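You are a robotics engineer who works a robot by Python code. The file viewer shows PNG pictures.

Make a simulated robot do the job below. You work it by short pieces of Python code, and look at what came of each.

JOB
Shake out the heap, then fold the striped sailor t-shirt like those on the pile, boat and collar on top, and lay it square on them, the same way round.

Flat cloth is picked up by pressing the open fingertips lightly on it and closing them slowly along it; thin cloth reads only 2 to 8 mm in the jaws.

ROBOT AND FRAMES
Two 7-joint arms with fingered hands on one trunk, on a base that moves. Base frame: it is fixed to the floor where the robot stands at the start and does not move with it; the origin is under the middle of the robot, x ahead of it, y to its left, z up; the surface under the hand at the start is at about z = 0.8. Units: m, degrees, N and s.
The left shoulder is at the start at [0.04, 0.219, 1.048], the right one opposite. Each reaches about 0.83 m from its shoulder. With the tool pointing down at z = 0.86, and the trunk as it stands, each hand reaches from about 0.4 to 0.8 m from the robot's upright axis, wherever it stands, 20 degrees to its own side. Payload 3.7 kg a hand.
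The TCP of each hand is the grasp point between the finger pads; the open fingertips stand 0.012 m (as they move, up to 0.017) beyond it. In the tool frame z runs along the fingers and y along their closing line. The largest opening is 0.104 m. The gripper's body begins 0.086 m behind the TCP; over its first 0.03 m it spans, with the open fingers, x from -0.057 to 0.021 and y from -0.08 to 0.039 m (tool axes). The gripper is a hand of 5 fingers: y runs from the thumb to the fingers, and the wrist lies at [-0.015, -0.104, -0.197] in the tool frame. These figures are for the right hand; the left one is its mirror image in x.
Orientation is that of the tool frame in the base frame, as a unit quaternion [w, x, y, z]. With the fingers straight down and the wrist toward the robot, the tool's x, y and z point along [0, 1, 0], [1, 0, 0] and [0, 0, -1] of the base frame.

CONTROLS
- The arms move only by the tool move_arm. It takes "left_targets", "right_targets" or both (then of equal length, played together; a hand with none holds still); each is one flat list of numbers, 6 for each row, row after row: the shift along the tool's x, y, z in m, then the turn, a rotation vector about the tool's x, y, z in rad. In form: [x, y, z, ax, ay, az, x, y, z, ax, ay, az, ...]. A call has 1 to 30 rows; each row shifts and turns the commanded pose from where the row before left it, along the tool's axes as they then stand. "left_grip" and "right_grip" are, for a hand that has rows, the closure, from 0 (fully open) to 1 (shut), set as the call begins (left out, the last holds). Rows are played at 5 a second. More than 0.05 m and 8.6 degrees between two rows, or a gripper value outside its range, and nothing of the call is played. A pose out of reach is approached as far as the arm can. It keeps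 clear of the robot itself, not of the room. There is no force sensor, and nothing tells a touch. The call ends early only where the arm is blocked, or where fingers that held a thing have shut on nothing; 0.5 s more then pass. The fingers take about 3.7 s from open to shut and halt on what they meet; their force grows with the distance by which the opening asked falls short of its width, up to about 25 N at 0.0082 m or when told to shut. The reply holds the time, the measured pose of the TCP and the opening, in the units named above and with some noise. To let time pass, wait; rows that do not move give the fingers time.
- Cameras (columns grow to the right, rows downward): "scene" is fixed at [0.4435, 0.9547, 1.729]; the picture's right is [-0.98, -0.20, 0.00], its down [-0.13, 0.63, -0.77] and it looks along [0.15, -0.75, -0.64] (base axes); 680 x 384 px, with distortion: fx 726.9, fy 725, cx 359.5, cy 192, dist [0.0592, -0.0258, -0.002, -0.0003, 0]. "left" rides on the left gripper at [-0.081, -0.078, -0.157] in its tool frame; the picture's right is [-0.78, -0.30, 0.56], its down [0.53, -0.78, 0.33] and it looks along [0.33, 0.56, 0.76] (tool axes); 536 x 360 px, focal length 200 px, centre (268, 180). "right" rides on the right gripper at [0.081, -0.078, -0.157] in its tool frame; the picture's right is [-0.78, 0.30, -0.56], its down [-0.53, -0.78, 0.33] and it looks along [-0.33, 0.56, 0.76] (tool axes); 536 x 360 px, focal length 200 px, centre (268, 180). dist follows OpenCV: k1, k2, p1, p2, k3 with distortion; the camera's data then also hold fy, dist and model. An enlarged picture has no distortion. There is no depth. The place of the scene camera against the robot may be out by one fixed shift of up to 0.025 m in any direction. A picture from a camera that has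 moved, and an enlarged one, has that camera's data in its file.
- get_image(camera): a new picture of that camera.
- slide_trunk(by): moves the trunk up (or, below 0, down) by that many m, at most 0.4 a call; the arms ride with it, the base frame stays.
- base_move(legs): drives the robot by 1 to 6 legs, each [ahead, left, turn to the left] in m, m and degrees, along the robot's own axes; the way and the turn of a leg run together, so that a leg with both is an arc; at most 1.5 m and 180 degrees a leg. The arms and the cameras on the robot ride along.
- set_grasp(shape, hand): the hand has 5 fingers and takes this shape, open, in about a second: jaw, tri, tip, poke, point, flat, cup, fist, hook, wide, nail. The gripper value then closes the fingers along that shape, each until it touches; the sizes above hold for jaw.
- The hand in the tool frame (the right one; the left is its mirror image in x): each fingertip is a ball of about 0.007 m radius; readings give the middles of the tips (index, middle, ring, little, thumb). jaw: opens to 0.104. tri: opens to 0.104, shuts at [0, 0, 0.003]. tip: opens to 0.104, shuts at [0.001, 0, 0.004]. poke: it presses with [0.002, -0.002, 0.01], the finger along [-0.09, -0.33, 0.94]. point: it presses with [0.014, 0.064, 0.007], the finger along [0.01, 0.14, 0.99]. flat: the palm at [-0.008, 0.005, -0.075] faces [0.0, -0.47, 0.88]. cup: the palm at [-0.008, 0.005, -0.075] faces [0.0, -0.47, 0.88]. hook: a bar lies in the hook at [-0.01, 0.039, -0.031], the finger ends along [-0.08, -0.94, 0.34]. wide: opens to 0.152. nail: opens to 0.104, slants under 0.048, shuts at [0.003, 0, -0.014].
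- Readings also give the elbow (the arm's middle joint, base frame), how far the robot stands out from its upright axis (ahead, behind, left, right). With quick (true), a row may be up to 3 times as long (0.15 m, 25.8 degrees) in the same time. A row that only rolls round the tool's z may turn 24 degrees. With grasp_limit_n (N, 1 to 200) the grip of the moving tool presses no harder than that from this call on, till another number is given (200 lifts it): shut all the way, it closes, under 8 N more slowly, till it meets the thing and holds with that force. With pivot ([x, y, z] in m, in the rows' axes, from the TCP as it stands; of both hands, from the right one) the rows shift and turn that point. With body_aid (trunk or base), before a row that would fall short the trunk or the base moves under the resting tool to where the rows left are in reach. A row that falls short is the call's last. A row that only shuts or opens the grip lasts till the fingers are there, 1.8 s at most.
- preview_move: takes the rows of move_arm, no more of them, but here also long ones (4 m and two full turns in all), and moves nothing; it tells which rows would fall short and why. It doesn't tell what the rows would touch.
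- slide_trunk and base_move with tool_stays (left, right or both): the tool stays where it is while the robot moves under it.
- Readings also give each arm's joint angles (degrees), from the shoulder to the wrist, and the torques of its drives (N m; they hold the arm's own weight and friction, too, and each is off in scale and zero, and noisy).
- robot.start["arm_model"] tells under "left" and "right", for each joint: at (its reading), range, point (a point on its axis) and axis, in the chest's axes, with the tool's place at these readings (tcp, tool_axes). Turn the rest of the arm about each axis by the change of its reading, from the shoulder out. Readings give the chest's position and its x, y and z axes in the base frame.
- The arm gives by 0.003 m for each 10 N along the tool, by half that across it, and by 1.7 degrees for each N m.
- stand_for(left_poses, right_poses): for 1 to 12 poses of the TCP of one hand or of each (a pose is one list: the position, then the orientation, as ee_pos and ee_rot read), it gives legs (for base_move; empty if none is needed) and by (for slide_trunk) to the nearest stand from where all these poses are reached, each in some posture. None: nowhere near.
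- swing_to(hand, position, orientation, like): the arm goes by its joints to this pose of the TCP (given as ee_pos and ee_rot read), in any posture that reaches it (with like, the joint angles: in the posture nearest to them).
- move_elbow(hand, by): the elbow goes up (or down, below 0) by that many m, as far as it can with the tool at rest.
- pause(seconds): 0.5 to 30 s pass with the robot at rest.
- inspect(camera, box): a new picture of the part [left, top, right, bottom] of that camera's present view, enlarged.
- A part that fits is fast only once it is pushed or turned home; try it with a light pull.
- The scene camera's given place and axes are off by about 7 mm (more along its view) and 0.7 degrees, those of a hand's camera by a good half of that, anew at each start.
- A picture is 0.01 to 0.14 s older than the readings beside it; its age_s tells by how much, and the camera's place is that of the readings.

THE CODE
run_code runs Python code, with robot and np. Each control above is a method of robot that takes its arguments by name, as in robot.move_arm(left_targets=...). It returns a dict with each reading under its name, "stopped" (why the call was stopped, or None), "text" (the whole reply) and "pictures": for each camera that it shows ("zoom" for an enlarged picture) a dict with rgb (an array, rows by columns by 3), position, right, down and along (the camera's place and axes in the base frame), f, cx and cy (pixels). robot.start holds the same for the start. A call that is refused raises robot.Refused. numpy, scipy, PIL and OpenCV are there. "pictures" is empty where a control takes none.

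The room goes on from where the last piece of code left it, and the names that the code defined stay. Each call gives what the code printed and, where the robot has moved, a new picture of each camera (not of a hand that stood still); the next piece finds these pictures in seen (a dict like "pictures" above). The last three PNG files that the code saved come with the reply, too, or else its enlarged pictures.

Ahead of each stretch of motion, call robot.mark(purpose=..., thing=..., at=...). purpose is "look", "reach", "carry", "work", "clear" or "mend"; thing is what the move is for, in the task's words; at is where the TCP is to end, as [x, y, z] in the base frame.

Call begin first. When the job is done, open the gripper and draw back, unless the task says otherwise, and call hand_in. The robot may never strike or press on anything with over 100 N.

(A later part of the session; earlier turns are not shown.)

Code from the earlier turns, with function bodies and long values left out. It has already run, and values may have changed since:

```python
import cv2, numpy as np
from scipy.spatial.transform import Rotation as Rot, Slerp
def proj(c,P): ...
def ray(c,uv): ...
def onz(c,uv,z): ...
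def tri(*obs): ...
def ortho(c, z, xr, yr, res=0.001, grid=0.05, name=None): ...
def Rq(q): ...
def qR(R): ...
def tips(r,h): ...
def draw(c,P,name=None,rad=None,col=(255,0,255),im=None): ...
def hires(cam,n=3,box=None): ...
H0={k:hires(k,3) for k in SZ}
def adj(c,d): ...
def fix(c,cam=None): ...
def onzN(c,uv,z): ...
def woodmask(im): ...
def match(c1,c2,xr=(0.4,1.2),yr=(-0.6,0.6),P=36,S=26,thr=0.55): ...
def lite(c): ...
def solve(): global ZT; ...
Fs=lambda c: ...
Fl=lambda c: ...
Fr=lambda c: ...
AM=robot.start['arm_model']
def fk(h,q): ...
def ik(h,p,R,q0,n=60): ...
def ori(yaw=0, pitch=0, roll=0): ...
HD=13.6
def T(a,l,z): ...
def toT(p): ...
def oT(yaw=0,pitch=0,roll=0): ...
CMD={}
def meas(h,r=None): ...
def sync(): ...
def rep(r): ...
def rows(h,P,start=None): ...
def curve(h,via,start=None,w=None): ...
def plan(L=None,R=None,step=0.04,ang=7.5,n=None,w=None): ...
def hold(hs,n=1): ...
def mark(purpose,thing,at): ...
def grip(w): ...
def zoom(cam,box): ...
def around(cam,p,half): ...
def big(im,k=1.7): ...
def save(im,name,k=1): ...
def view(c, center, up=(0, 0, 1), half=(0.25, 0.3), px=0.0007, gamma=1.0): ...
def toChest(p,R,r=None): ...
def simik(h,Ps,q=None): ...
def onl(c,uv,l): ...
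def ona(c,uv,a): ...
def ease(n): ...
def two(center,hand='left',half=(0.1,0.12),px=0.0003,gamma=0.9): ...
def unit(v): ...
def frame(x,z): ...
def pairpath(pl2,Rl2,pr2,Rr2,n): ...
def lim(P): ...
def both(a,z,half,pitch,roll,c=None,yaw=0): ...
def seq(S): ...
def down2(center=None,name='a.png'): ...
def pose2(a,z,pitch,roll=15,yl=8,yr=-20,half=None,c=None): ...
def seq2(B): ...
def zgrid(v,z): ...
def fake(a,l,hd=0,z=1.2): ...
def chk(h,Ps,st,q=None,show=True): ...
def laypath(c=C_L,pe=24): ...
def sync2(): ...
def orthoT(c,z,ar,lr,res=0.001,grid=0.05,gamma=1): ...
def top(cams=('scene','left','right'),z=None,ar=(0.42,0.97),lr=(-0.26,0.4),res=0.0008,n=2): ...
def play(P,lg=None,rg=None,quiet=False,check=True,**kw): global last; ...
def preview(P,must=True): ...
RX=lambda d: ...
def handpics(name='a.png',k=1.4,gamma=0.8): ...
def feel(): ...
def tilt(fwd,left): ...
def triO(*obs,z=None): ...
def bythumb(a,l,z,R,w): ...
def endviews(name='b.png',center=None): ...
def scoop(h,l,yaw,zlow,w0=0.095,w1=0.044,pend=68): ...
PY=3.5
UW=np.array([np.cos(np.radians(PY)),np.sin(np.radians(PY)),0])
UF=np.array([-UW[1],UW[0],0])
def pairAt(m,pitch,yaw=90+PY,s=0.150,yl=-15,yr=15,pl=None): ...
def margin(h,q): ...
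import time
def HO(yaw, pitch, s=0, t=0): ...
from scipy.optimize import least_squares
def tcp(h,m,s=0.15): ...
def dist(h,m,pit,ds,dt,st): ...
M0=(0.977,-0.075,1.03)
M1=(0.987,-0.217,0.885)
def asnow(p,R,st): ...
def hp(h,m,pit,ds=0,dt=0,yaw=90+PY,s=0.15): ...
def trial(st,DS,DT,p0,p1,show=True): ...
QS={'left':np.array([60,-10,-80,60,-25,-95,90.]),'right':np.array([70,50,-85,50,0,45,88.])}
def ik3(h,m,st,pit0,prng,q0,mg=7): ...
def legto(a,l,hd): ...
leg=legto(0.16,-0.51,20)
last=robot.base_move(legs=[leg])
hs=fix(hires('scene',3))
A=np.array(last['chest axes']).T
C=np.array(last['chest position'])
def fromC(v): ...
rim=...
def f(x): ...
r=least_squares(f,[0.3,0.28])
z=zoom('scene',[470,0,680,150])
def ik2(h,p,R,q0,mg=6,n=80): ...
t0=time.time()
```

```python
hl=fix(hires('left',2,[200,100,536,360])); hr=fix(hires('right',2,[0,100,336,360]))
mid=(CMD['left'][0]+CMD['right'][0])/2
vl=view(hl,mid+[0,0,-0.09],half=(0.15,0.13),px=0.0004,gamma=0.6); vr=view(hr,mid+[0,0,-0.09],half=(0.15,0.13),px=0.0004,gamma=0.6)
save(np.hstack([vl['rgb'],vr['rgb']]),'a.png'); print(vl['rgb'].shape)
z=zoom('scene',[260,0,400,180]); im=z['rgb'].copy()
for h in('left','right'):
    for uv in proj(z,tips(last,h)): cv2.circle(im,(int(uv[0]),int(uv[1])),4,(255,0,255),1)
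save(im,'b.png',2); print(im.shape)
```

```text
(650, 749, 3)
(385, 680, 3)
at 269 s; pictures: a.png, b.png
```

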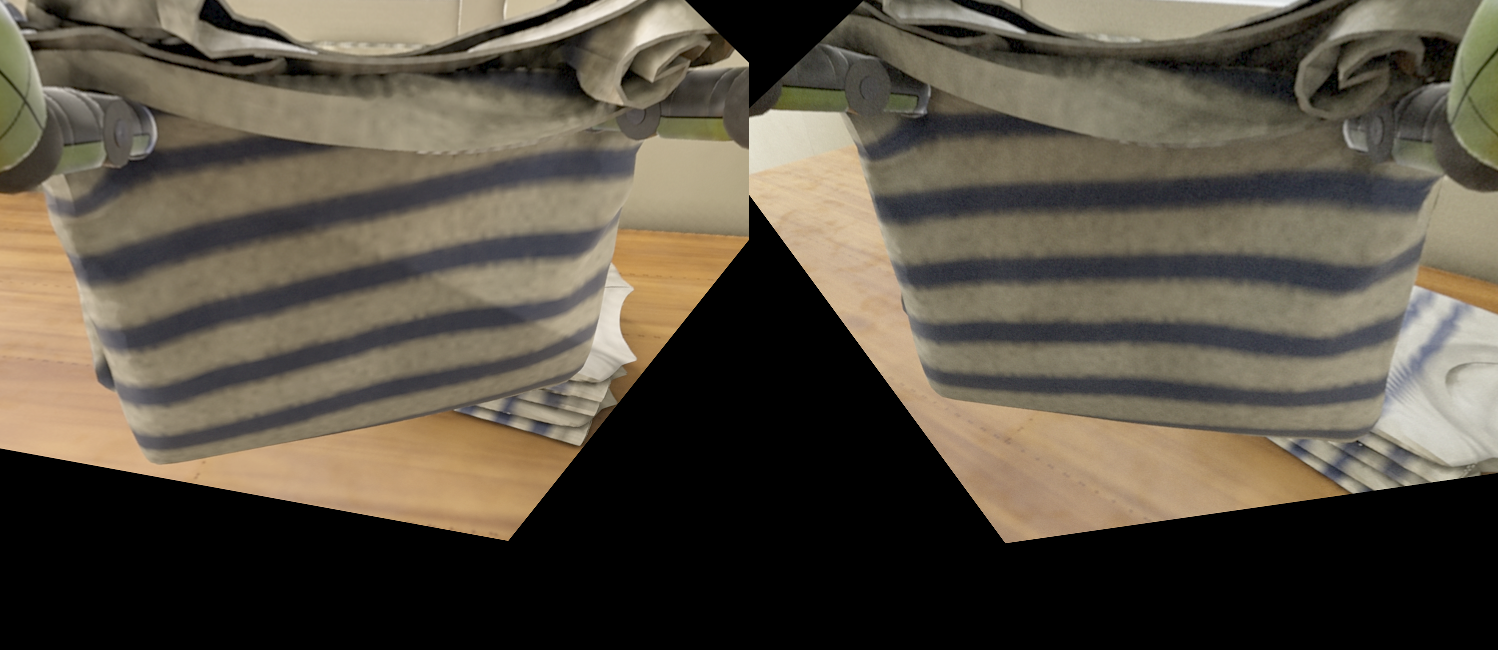

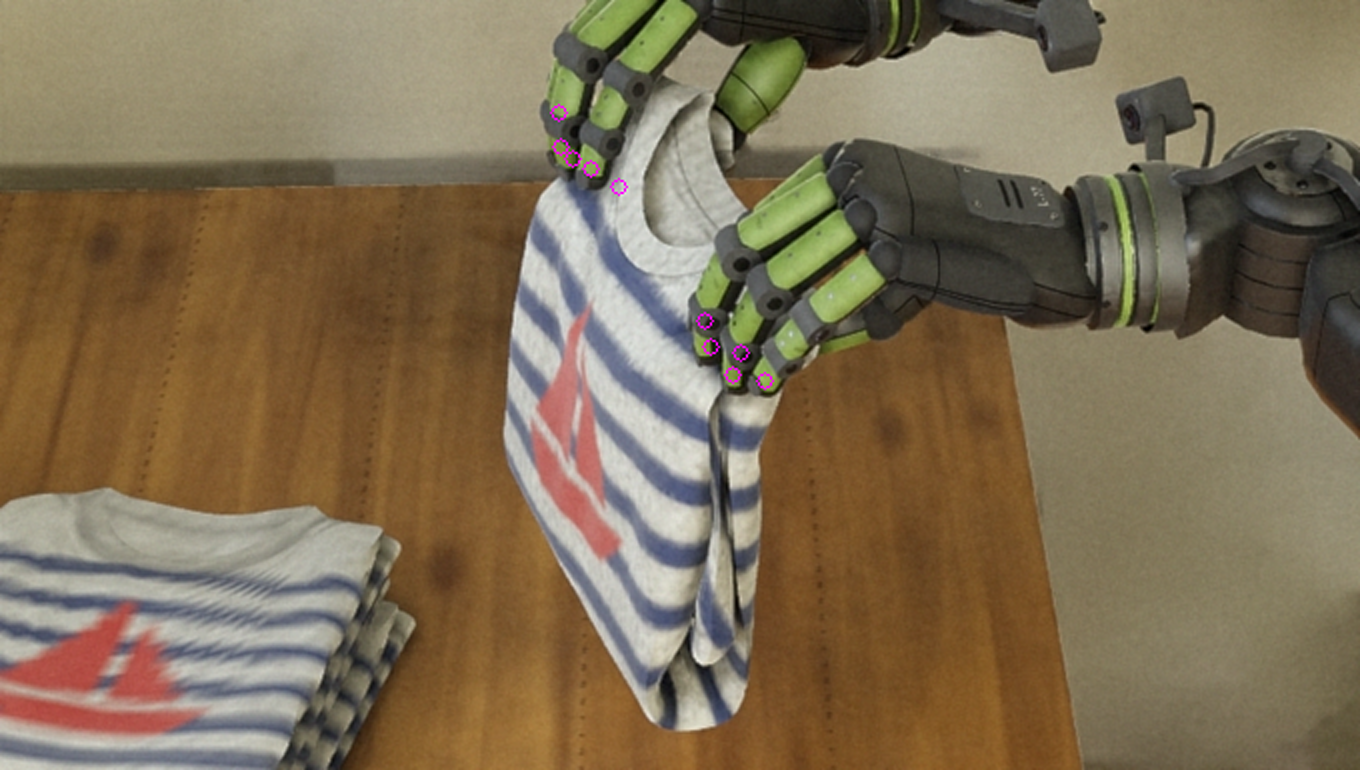

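```python
yawN=np.degrees(np.arctan2(*(CMD['left'][0]-CMD['right'][0])[[1,0]]))-90; RN=Rot.from_euler('z',yawN,degrees=True); print(yawN)
for nm,o in(('L',[(vl,(155,461)),(vr,(189,394))]),('L+scene',[(vl,(155,461)),(vr,(189,394)),(z,(360,360))]),('R',[(vl,(578,372)),(vr,(621,435))])):
    p,e=tri(*o); print(nm,RN.inv().apply(p-mid).round(4),e)
ST=fake(0.335,-0.55,17,1.121)
DSDT={'left':(-7,12),'right':(-6,10)}
def keys(st,MA=(0.976,-0.07,1.08)):
    out={}
    for h,pits in(('left',(48,45,45,50)),('right',(50,50,50,50))):
        out[h]=[asnow(*hp(h,m,pit,*DSDT[h]),st) for m,pit in zip((MA,M0,(0.982,-0.16,0.94),(0.988,-0.23,0.885)),pits)]
    return out
K=keys(ST)
P=pairpath(*K['left'][0],*K['right'][0],12)
full={h:P[h]+K[h][1:] for h in P}
r=robot.preview_move(**{h+'_targets':rows(h,full[h]) for h in full}); print(r['text'].split('\n')[0][:600])
for h in full:
    q=np.array(last[h+'_joint angles'])
    for k,(p,R) in enumerate(full[h]):
        q,e,pts=ik2(h,*toChest(p,R),q,mg=4)
        if k%2==1 or k>11: print(h,k,toT(p).round(3),'e %.3f'%e,q.round(0),'elb now',toT(fromC(pts[3])).round(2),'elb then',toT(np.array(ST['chest axes']).T@pts[3]+ST['chest position']).round(2))
```

```text
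33.531236535183396
L [ 0.0066  0.0985 -0.1538] [0.0012, 0.0012]
L+scene [ 0.0174  0.1039 -0.1644] [0.0024, 0.0025, 0.0008]
R [ 0.014  -0.1065 -0.1415] [0.0013, 0.0013]
every row is in reach
left 1 [ 0.639 -0.256  1.084] e 0.000 [ 78.  42. -76. 128.   1. -77.  83.] elb now [ 0.28 -0.02  1.07] elb then [ 0.49 -0.07  1.07]
left 3 [ 0.64  -0.245  1.083] e 0.000 [ 79.  36. -77. 126.  -2. -90.  82.] elb now [ 0.31 -0.04  1.07] elb then [ 0.51 -0.09  1.07]
left 5 [ 0.643 -0.236  1.082] e 0.000 [  80.   30.  -78.  122.   -4. -102.   82.] elb now [ 0.34 -0.07  1.07] elb then [ 0.54 -0.11  1.07]
left 7 [ 0.649 -0.229  1.081] e 0.000 [  76.   22.  -74.  115.  -11. -111.   76.] elb now [ 0.36 -0.1   1.05] elb then [ 0.56 -0.15  1.05]
left 9 [ 0.658 -0.224  1.08 ] e 0.000 [  62.    9.  -59.  106.  -34. -111.   59.] elb now [ 0.37 -0.16  0.98] elb then [ 0.57 -0.21  0.98]
left 11 [ 0.664 -0.222  1.08 ] e 0.000 [  61.    5.  -56.  100.  -40. -111.   56.] elb now [ 0.38 -0.19  0.97] elb then [ 0.58 -0.24  0.97]
left 12 [ 0.664 -0.227  1.03 ] e 0.000 [  55.    5.  -57.   99.  -41. -110.   62.] elb now [ 0.36 -0.19  0.95] elb then [ 0.56 -0.24  0.95]
left 13 [ 0.652 -0.312  0.94 ] e 0.000 [  45.   -5.  -65.   90.  -52. -111.   71.] elb now [ 0.35 -0.26  0.9 ] elb then [ 0.54 -0.31  0.9 ]
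left 14 [ 0.645 -0.382  0.885] e 0.000 [  39.  -15.  -72.   74.  -60. -111.   79.] elb now [ 0.33 -0.32  0.89] elb then [ 0.53 -0.37  0.89]
right 1 [ 0.704 -0.391  1.084] e 0.000 [ 75.  46. -71. 123.   6. -56.  79.] elb now [ 0.55 -0.83  1.07] elb then [ 0.72 -0.89  1.07]
right 3 [ 0.733 -0.362  1.083] e 0.000 [ 78.  45. -74. 111.  14. -36.  74.] elb now [ 0.55 -0.83  1.08] elb then [ 0.72 -0.88  1.08]
right 5 [ 0.76  -0.33   1.082] e 0.000 [ 86.  41. -83.  95.  26. -15.  67.] elb now [ 0.57 -0.8   1.1 ] elb then [ 0.73 -0.86  1.1 ]
right 7 [ 0.783 -0.295  1.081] e 0.000 [ 100.   32. -106.   76.   39.   10.   68.] elb now [ 0.57 -0.75  1.16] elb then [ 0.75 -0.81  1.16]
right 9 [ 0.804 -0.26   1.08 ] e 0.000 [ 102.   17. -120.   48.   37.   36.   83.] elb now [ 0.58 -0.67  1.17] elb then [ 0.75 -0.73  1.17]
right 11 [ 0.813 -0.242  1.079] e 0.003 [  98.    7. -123.   28.   35.   50.   91.] elb now [ 0.57 -0.62  1.15] elb then [ 0.74 -0.68  1.15]
right 12 [ 0.813 -0.247  1.029] e 0.003 [  93.    8. -122.   28.   36.   50.   85.] elb now [ 0.57 -0.62  1.12] elb then [ 0.75 -0.68  1.12]
right 13 [ 0.801 -0.331  0.94 ] e 0.000 [  87.   22. -120.   44.   37.   51.   71.] elb now [ 0.58 -0.7   1.09] elb then [ 0.75 -0.76  1.09]
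right 14 [ 0.794 -0.401  0.885] e 0.000 [  81.   30. -120.   47.   37.   56.   64.] elb now [ 0.57 -0.75  1.07] elb then [ 0.75 -0.81  1.07]
at 269 s; pictures: scene
```

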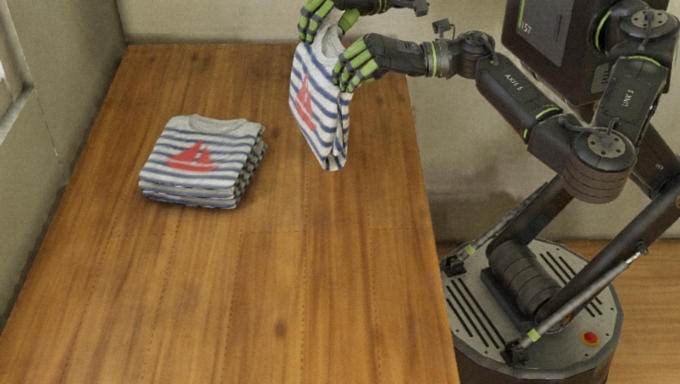

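```python
MA=(0.976,-0.078,1.075)
tl=asnow(*hp('left',MA,42,*DSDT['left']),ST); tr=asnow(*hp('right',MA,50,*DSDT['right']),ST)
P=pairpath(*tl,*tr,14); lim(P); preview(P)
mark('carry','folded t-shirt to the pile',(tl[0]+tr[0])/2)
play(P); print(last['stands out'])
```

```text
left 14 0.004 4.3
right 14 0.017 4.5
14 rows; every row is in reach
t 271.8 stopped None base [0.2685, -0.4635, 33.3] chest [0.2694, -0.4607, 1.1221]
  left T [ 0.6618 -0.2306  1.0744] err [-0.0005 -0.0006 -0.0002] ang 0.1 w 0.0 q [62.1, 4.2, -55.6, 100.5, -34.7, -114.7, 59.3] elb [ 0.38 -0.19  0.98]
  right T [ 0.8103 -0.2502  1.0736] err [-0.0007 -0.0006 -0.0009] ang 0.1 w 0.0089 q [97.4, 9.2, -120.9, 30.9, 32.4, 49.1, 90.1] elb [ 0.57 -0.63  1.15]
[0.76, 0.37, 0.29, 0.33]
at 272 s; pictures: scene, right, left
```

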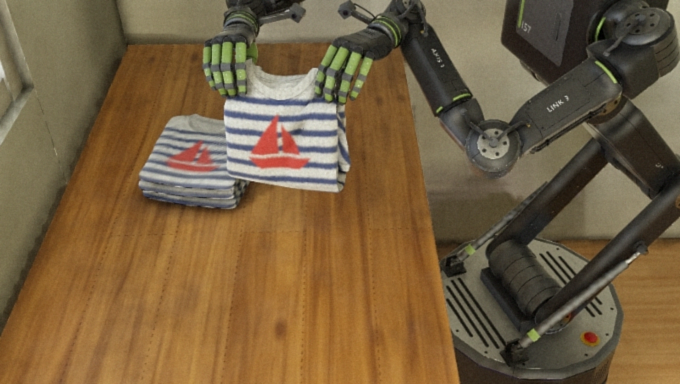

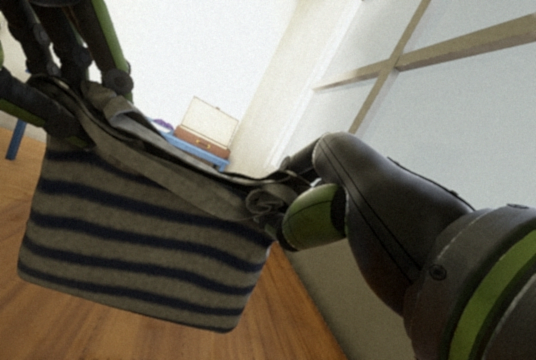

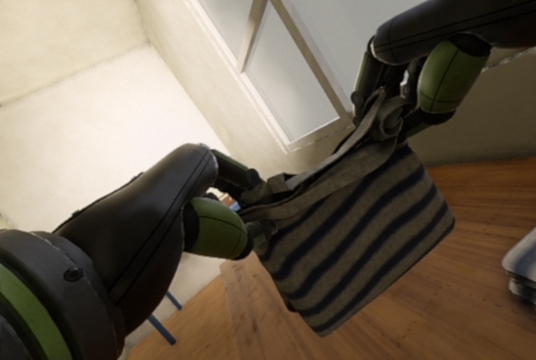

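```python
print(last['left_fingertips'],last['right_fingertips'])
handpics('a.png',gamma=0.5)
z=zoom('scene',[190,0,400,220]); save(z['rgb'],'b.png',2)
hl=fix(hires('left',2,[200,100,536,360])); hr=fix(hires('right',2,[0,60,336,360]))
mid=(CMD['left'][0]+CMD['right'][0])/2
vl=view(hl,mid+[0,0,-0.06],half=(0.15,0.13),px=0.0004,gamma=0.5); vr=view(hr,mid+[0,0,-0.06],half=(0.15,0.13),px=0.0004,gamma=0.5)
save(np.hstack([vl['rgb'],vr['rgb']]),'c.png')
```

```text
[[-0.0154, 0.007, 0.0044], [0.0092, 0.0115, 0.007], [0.028, 0.0003, 0.0014], [0.0422, 0.0027, -0.0124], [0.0004, -0.0073, 0.003]] [[0.0059, 0.014, 0.0037], [-0.0106, 0.0118, 0.0037], [-0.0284, 0.007, 0.0006], [-0.0426, 0.0086, -0.0115], [0.0034, -0.0067, 0.0014]]
at 272 s; pictures: a.png, b.png, c.png
```

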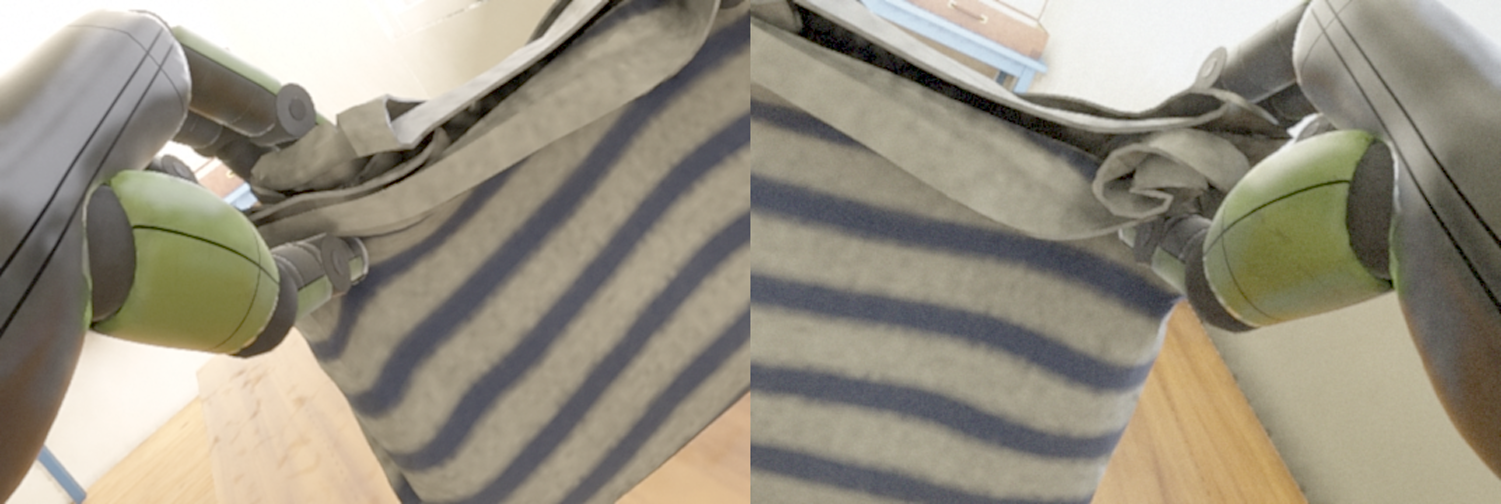

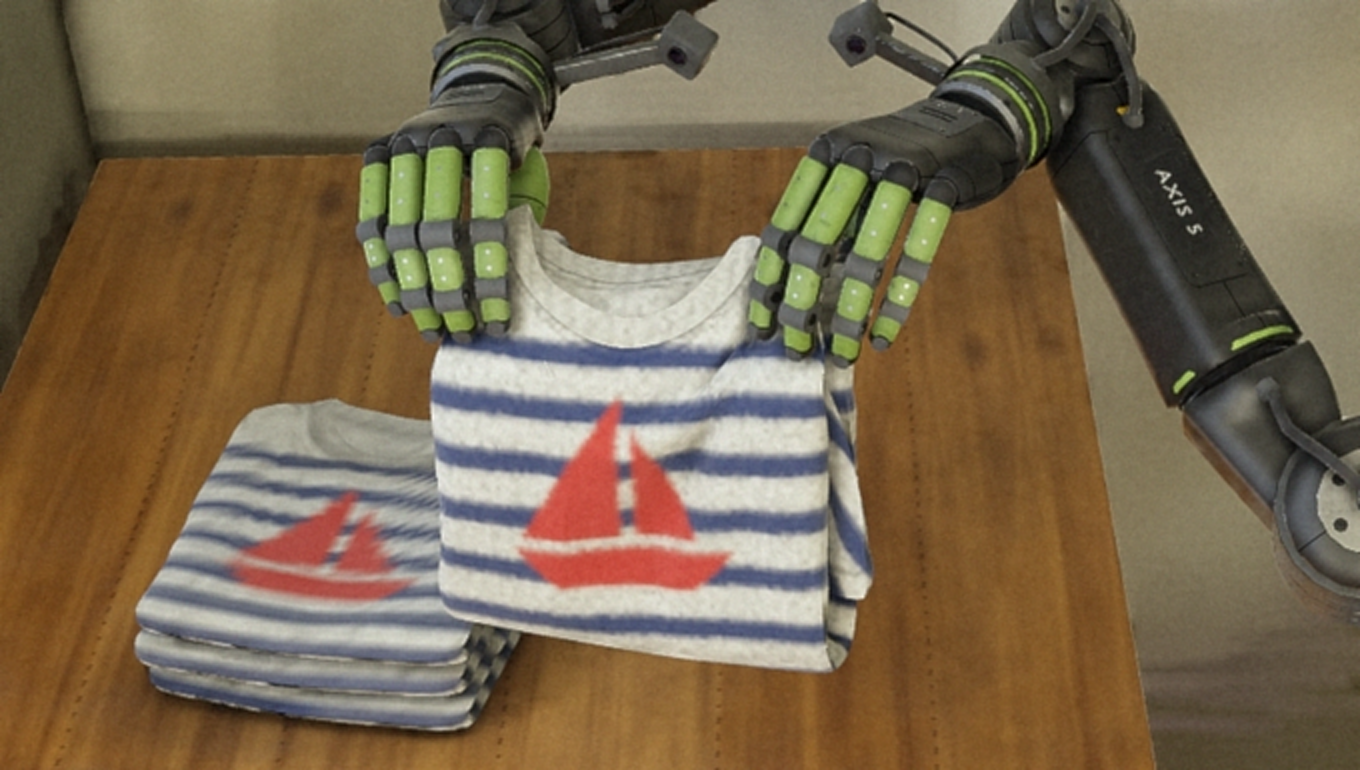

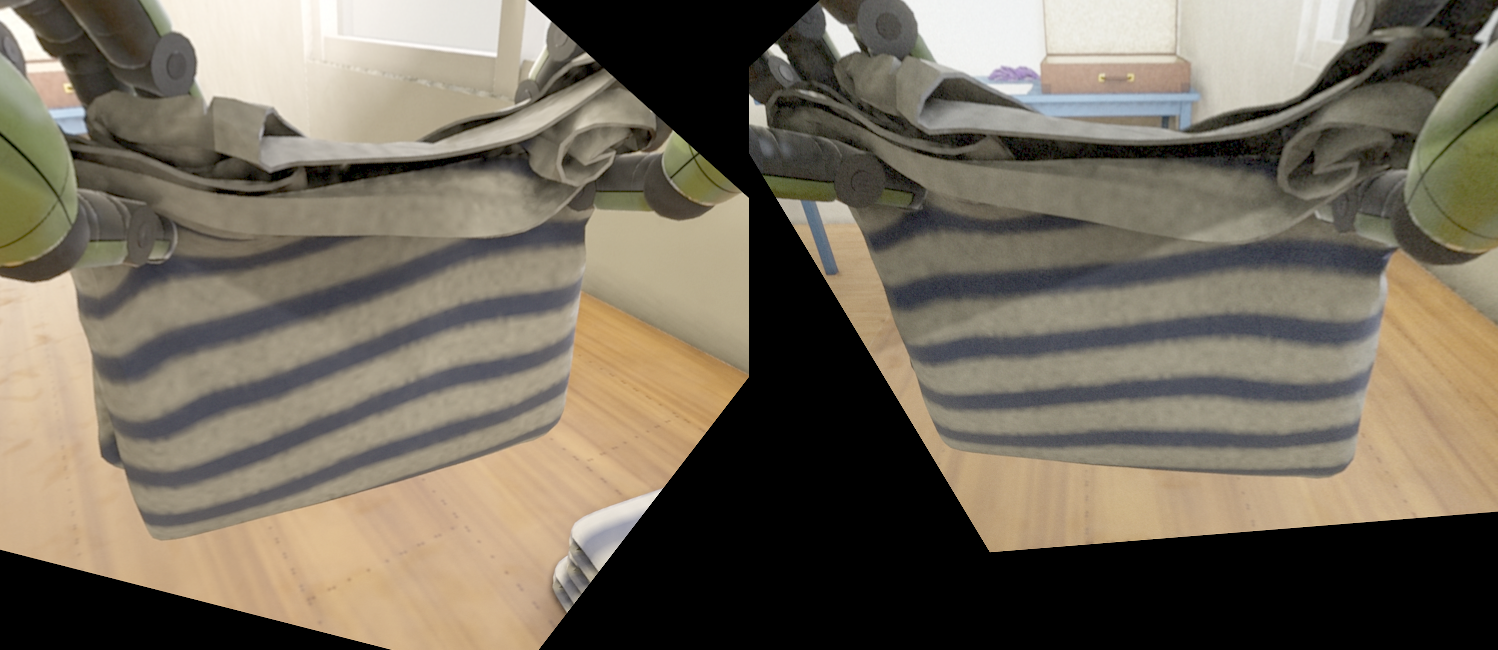

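```python
leg=legto(0.337,-0.551,17); print(leg)
mark('carry','folded t-shirt to the pile',MA)
last=robot.base_move(legs=[leg]); sync2(); rep(last); print(toT(np.array(last['chest position'])),last['stands out'],last['stopped'])
print(CMD['left'][0],CMD['right'][0])
hs=fix(hires('scene',3)); save(hs['rgb'],'a.png')
```

```text
[0.16386226097114953, -0.09371651610182162, -2.6999999999999957]
t 274.7 stopped None base [0.4536, -0.4545, 30.5] chest [0.4565, -0.4546, 1.122]
  left T [ 0.8567 -0.2913  1.0744] err [-0.0012  0.      0.    ] ang 0.0 w 0.0 q [62.1, 4.1, -55.7, 100.5, -34.7, -114.9, 59.4] elb [ 0.58 -0.24  0.98]
  right T [ 1.0044 -0.3173  1.0742] err [-0.0012  0.      0.    ] ang 0.0 w 0.0089 q [97.5, 9.4, -120.8, 31.3, 32.5, 48.8, 90.0] elb [ 0.75 -0.69  1.15]
[ 0.3368 -0.5492  1.122 ] [0.76, 0.37, 0.29, 0.33] None
[ 0.9024 -0.0814  1.0744] [ 1.052  -0.0719  1.0742]
at 275 s; pictures: scene, right, left, a.png
```

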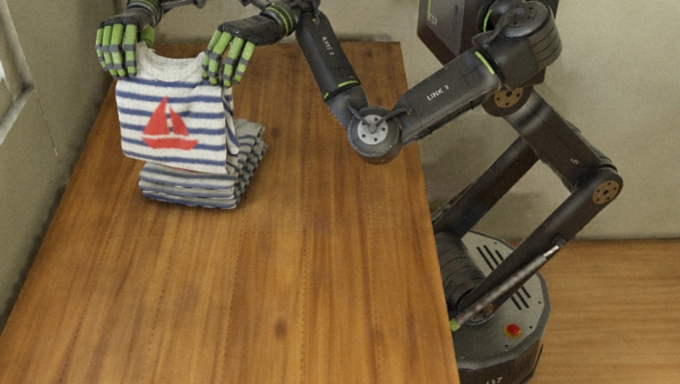

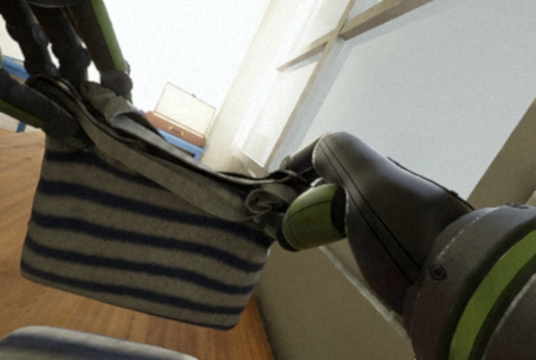

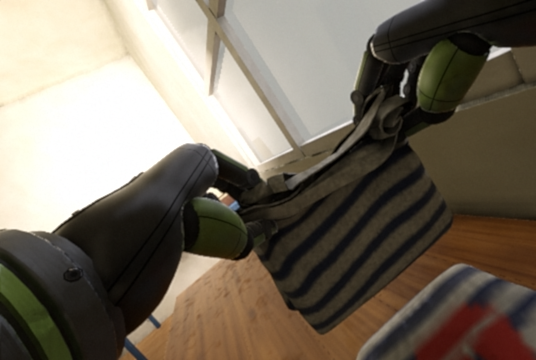

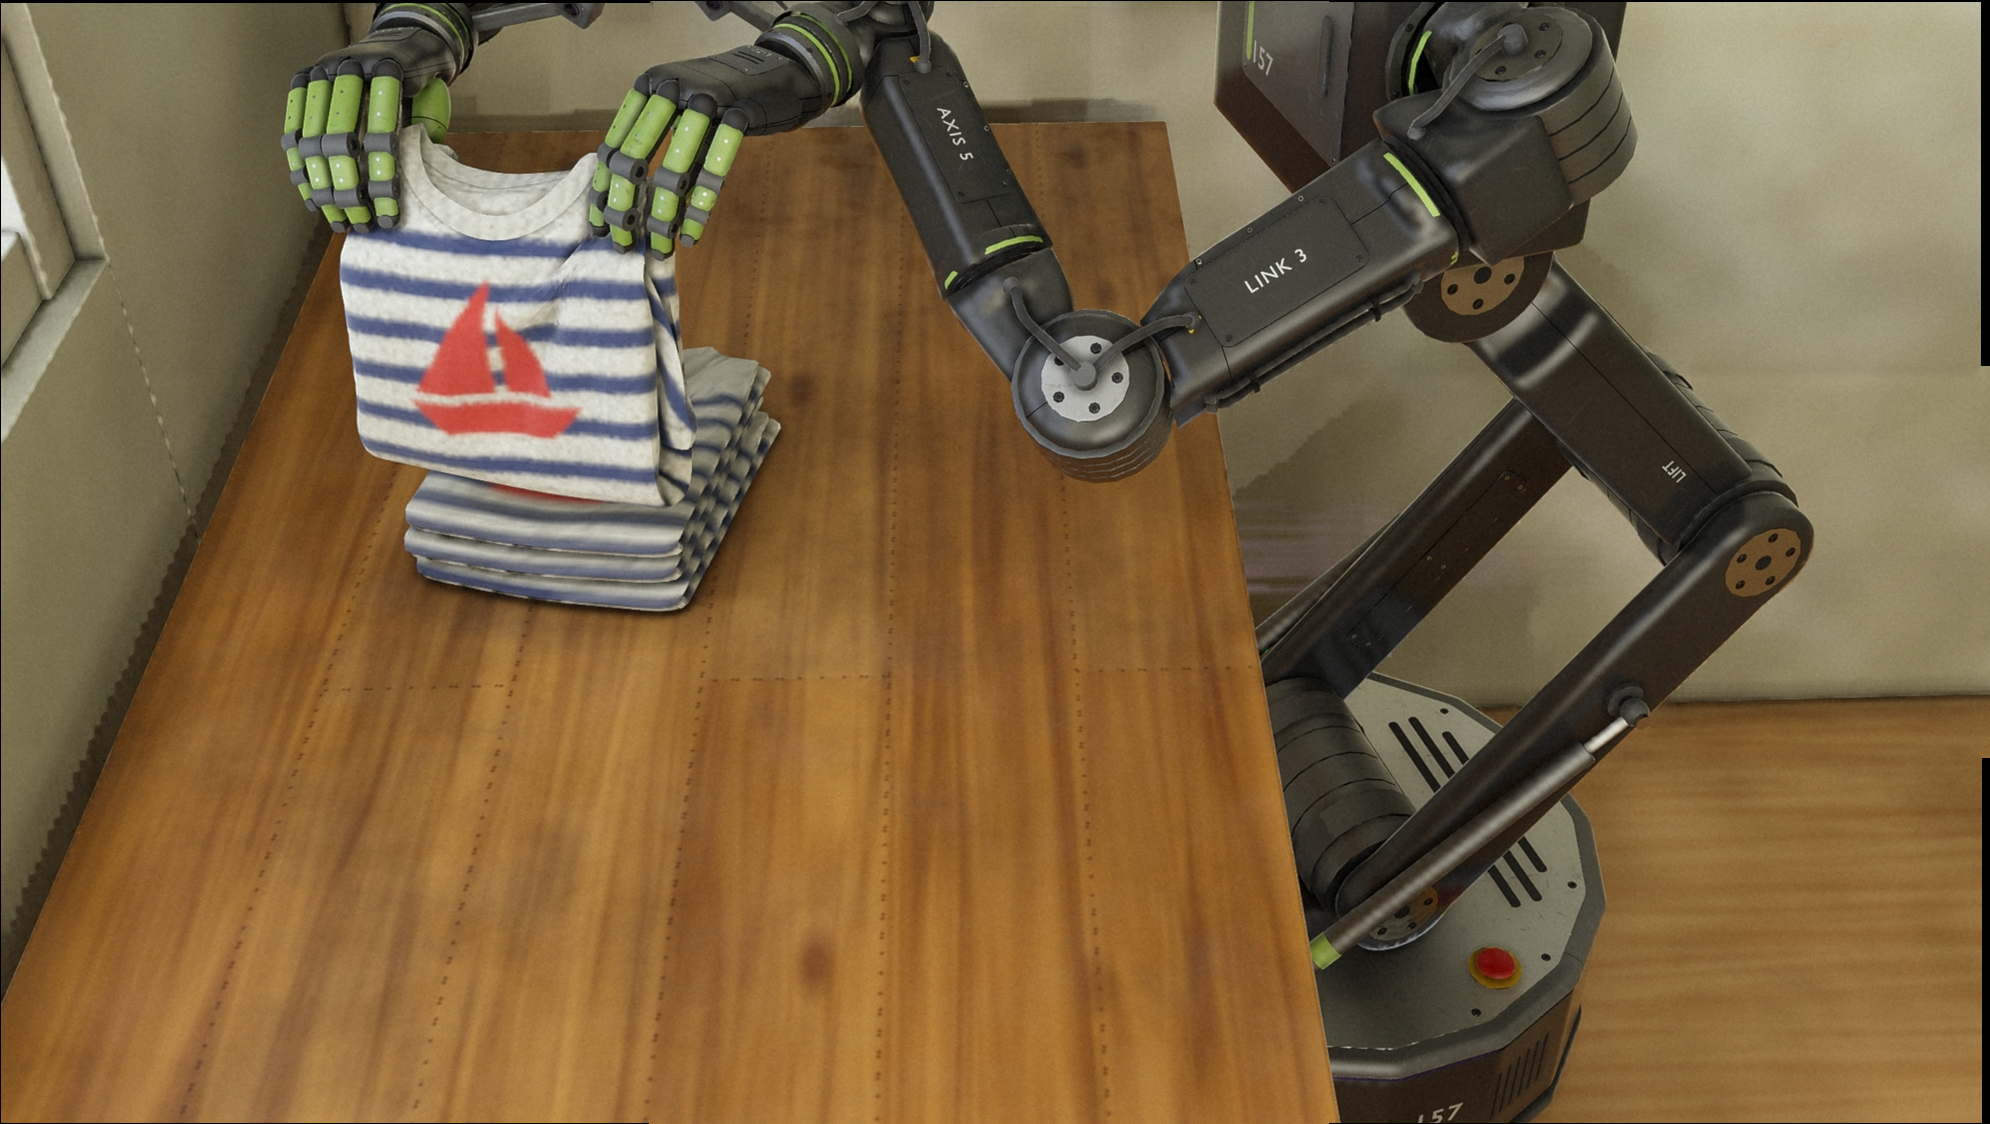

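```python
hl=fix(hires('left',2,[200,100,536,360])); hr=fix(hires('right',2,[0,100,336,360]))
mid=(CMD['left'][0]+CMD['right'][0])/2; cc=np.array([0.977,-0.05,0.91])
vl=view(hl,cc,half=(0.15,0.10),px=0.0004,gamma=0.55); vr=view(hr,cc,half=(0.15,0.10),px=0.0004,gamma=0.55)
z=zoom('scene',[110,110,290,215]); 
PF=np.array([[0.886,-0.046,0.856],[1.072,-0.04,0.856]])
save(np.hstack([draw(vl,PF),draw(vr,PF)]),'a.png'); save(draw(z,PF),'b.png',2); print(vl['rgb'].shape,z['rgb'].shape)
```

```text
(500, 749, 3) (385, 680, 3)
at 276 s; pictures: a.png, b.png
```

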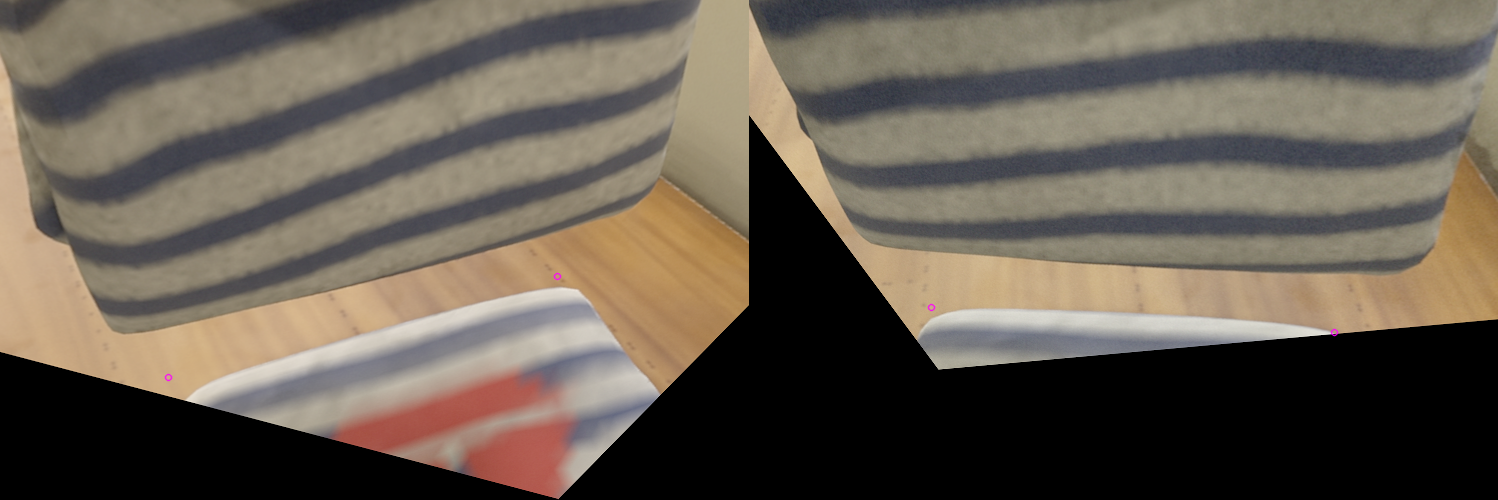

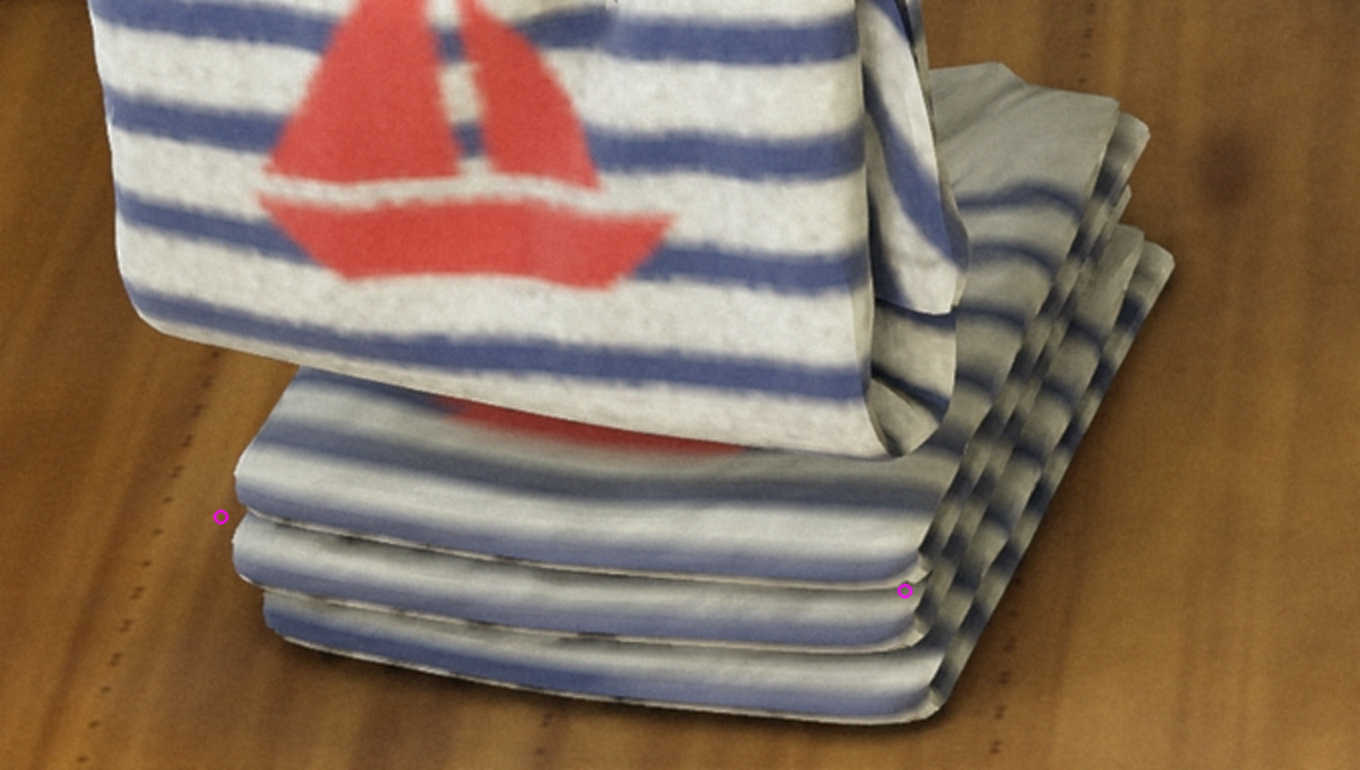

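```python
def pw(p): p=np.asarray(p); return np.array([p@UW,p@UF,p[2]]).round(4)
for nm,o in(('packet near',[(vl,(122,333)),(vr,(128,244)),(z,(450,227))]),('packet far',[(vl,(645,202)),(vr,(671,265)),(z,(77,163))]),
            ('pile far',[(vl,(578,290)),(z,(118,236))]),('pile near',[(vl,(190,397)),(vr,(176,325)),(z,(459,275))])):
    p,e=tri(*o); print(nm,p.round(4),pw(p),e)
print('hands',pw(CMD['left'][0]),pw(CMD['right'][0]),pw(mid))
h0=fix(H0['scene'])
def orthoP(c,z,wr=(0.84,1.12),fr=(-0.40,-0.05),res=0.0004,grid=0.025):
    ws=np.arange(wr[1],wr[0],-res); fs=np.arange(fr[1],fr[0],-res); W_,F_=np.meshgrid(ws,fs,indexing='ij')
    Pp=np.outer(W_.ravel(),UW)+np.outer(F_.ravel(),UF)+[0,0,z]; uv=proj(c,Pp).astype(np.float32)
    im=cv2.remap(np.ascontiguousarray(c['rgb']),uv[:,0].reshape(W_.shape),uv[:,1].reshape(W_.shape),cv2.INTER_CUBIC); ov=im.copy()
    for x in np.arange(np.ceil(wr[0]/grid)*grid,wr[1],grid): r=int(round((wr[1]-x)/res)); cv2.line(ov,(0,r),(im.shape[1],r),(0,255,255),1); cv2.putText(im,'%.3f'%x,(2,r-2),0,0.4,(255,255,255),1); cv2.putText(ov,'%.3f'%x,(2,r-2),0,0.4,(255,255,255),1)
    for y in np.arange(np.ceil(fr[0]/grid)*grid,fr[1],grid): q=int(round((fr[1]-y)/res)); cv2.line(ov,(q,0),(q,im.shape[0]),(0,255,255),1); cv2.putText(im,'%.3f'%y,(q-20,12),0,0.35,(255,255,255),1); cv2.putText(ov,'%.3f'%y,(q-20,12),0,0.35,(255,255,255),1)
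    return cv2.addWeighted(ov,0.25,im,0.75,0)
save(orthoP(h0,0.866),'a.png')
```

```text
packet near [ 0.8771 -0.0504  0.8995] [ 0.8724 -0.1038  0.8995] [0.0039, 0.0045, 0.0061]
packet far [ 1.0908 -0.0527  0.9104] [ 1.0856 -0.1192  0.9104] [0.0056, 0.0052, 0.0067]
pile far [ 1.074  -0.0543  0.8597] [ 1.0687 -0.1198  0.8597] [0.001, 0.001]
pile near [ 0.8896 -0.06    0.8584] [ 0.8842 -0.1142  0.8584] [0.0043, 0.0023, 0.0027]
hands [ 0.8957 -0.1364  1.0744] [ 1.0456 -0.136   1.0742] [ 0.9707 -0.1362  1.0743]
at 276 s; pictures: a.png
```

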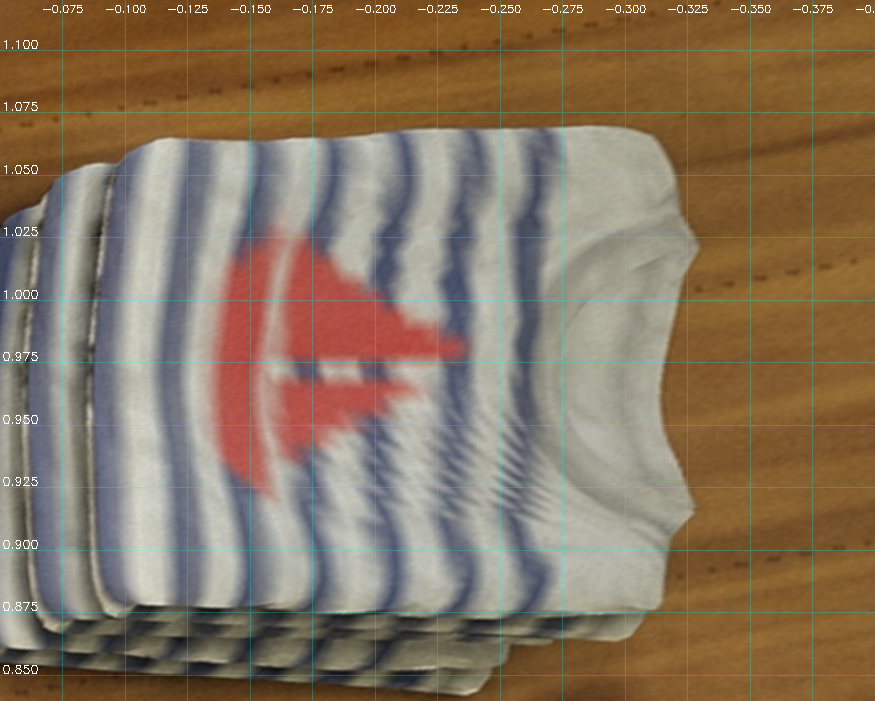

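```python
def PW(w,f,z): return UW*w+UF*f+np.array([0,0,z])
def lay(w,f,z,pl,pr,yaw=90+PY): return hp('left',PW(w,f,z),pl,*DSDT['left'],yaw=yaw),hp('right',PW(w,f,z),pr,*DSDT['right'],yaw=yaw)
W1=[lay(0.969,-0.124,1.050,40,52),lay(0.969,-0.124,1.028,40,52),lay(0.970,-0.160,1.012,40,52),lay(0.972,-0.200,0.975,40,50)]
W2=[lay(0.975,-0.245,0.922,42,48),lay(0.977,-0.275,0.887,44,48),lay(0.975,-0.30,0.90,44,48)]
full={'left':[x[0] for x in W1+W2],'right':[x[1] for x in W1+W2]}
r=robot.preview_move(**{h+'_targets':rows(h,full[h]) for h in full}); print(r['text'].split('\n')[0][:600])
A=np.array(last['chest axes']).T; C=np.array(last['chest position'])
for h in full:
    q=np.array(last[h+'_joint angles'])
    for k,(p,R) in enumerate(full[h]):
        q,e,pts=ik2(h,*toChest(p,R),q,mg=1)
        print(h,k,pw(p),'e %.3f'%e,q.round(0),'elb',toT(fromC(pts[3])).round(3),'wr',toT(fromC(pts[5])).round(3))
```

```text
every row is in reach
left 0 [ 0.894 -0.124  1.05 ] e 0.000 [  59.    6.  -55.  101.  -34. -113.   62.] elb [ 0.571 -0.23   0.967] wr [ 0.715 -0.437  1.117]
left 1 [ 0.894 -0.124  1.028] e 0.000 [  56.    7.  -56.  101.  -35. -112.   64.] elb [ 0.563 -0.229  0.955] wr [ 0.715 -0.437  1.095]
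left 2 [ 0.895 -0.16   1.012] e 0.000 [  55.    3.  -59.   99.  -38. -114.   66.] elb [ 0.566 -0.253  0.947] wr [ 0.71  -0.472  1.079]
left 3 [ 0.897 -0.2    0.975] e 0.000 [  50.   -3.  -62.   95.  -45. -114.   69.] elb [ 0.557 -0.288  0.924] wr [ 0.705 -0.512  1.042]
left 4 [ 0.9   -0.245  0.922] e 0.000 [  45.   -8.  -68.   86.  -49. -113.   76.] elb [ 0.545 -0.322  0.907] wr [ 0.699 -0.559  0.983]
left 5 [ 0.902 -0.275  0.887] e 0.000 [  43.  -12.  -72.   78.  -52. -113.   82.] elb [ 0.537 -0.348  0.899] wr [ 0.696 -0.591  0.942]
left 6 [ 0.9 -0.3  0.9] e 0.000 [  42.  -16.  -72.   77.  -54. -114.   80.] elb [ 0.538 -0.369  0.903] wr [ 0.689 -0.615  0.955]
right 0 [ 1.044 -0.124  1.05 ] e 0.004 [  93.    7. -119.   28.   34.   49.   86.] elb [ 0.748 -0.677  1.129] wr [ 0.997 -0.527  1.087]
right 1 [ 1.044 -0.124  1.028] e 0.005 [  91.    7. -118.   28.   35.   49.   83.] elb [ 0.749 -0.677  1.117] wr [ 0.996 -0.527  1.065]
right 2 [ 1.045 -0.16   1.012] e 0.000 [  91.   14. -118.   36.   35.   49.   79.] elb [ 0.755 -0.714  1.117] wr [ 0.996 -0.561  1.049]
right 3 [ 1.047 -0.2    0.975] e 0.000 [  90.   21. -118.   44.   35.   49.   75.] elb [ 0.756 -0.751  1.11 ] wr [ 0.991 -0.6    1.019]
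right 4 [ 1.05  -0.245  0.922] e 0.000 [  86.   26. -119.   46.   34.   51.   71.] elb [ 0.754 -0.779  1.089] wr [ 0.987 -0.643  0.974]
right 5 [ 1.052 -0.275  0.887] e 0.000 [  82.   28. -119.   45.   34.   55.   68.] elb [ 0.749 -0.792  1.07 ] wr [ 0.983 -0.673  0.939]
right 6 [ 1.05 -0.3   0.9 ] e 0.000 [  84.   33. -119.   52.   33.   54.   67.] elb [ 0.746 -0.82   1.084] wr [ 0.977 -0.697  0.952]
at 276 s; pictures: scene
```

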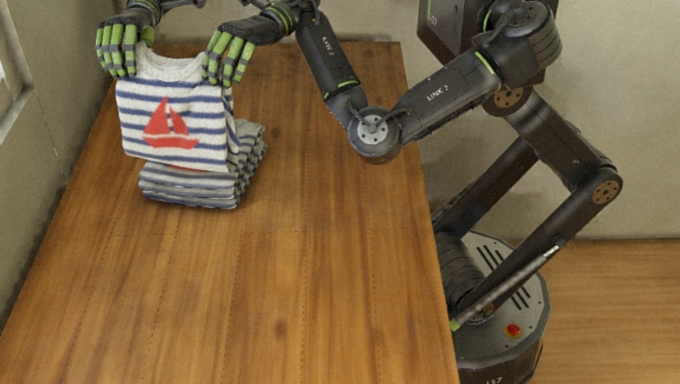

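```python
P=plan(L=[x[0] for x in W1],R=[x[1] for x in W1],step=0.012,w=[0.027,0.022,0.04,0.055]); lim(P); preview(P)
mark('carry','folded t-shirt onto the pile',PW(0.977,-0.275,0.887))
play(P)
z=zoom('scene',[110,40,310,220]); save(z['rgb'],'b.png',2)
hl=fix(hires('left',2,[200,100,536,360])); hr=fix(hires('right',2,[0,100,336,360]))
cc=PW(0.975,-0.14,0.89)
vl=view(hl,cc,half=(0.15,0.10),px=0.0004,gamma=0.55); vr=view(hr,cc,half=(0.15,0.10),px=0.0004,gamma=0.55)
save(np.hstack([vl['rgb'],vr['rgb']]),'a.png')
```

```text
left 18 0.012 0.7
right 18 0.012 0.7
18 rows; every row is in reach
t 280.2 stopped None base [0.4538, -0.4545, 30.5] chest [0.4567, -0.4549, 1.122]
  left T [ 0.8469 -0.355   0.9752] err [-0.0012 -0.0008  0.0002] ang 0.3 w 0.0 q [51.5, -2.1, -63.8, 95.0, -42.5, -115.6, 70.5] elb [ 0.56 -0.28  0.93]
  right T [ 0.9948 -0.3808  0.975 ] err [-0.0009 -0.0003  0.    ] ang 0.4 w 0.0089 q [88.8, 21.5, -115.5, 44.6, 32.0, 48.1, 75.4] elb [ 0.75 -0.75  1.11]
at 281 s; pictures: scene, right, left, b.png, a.png
```

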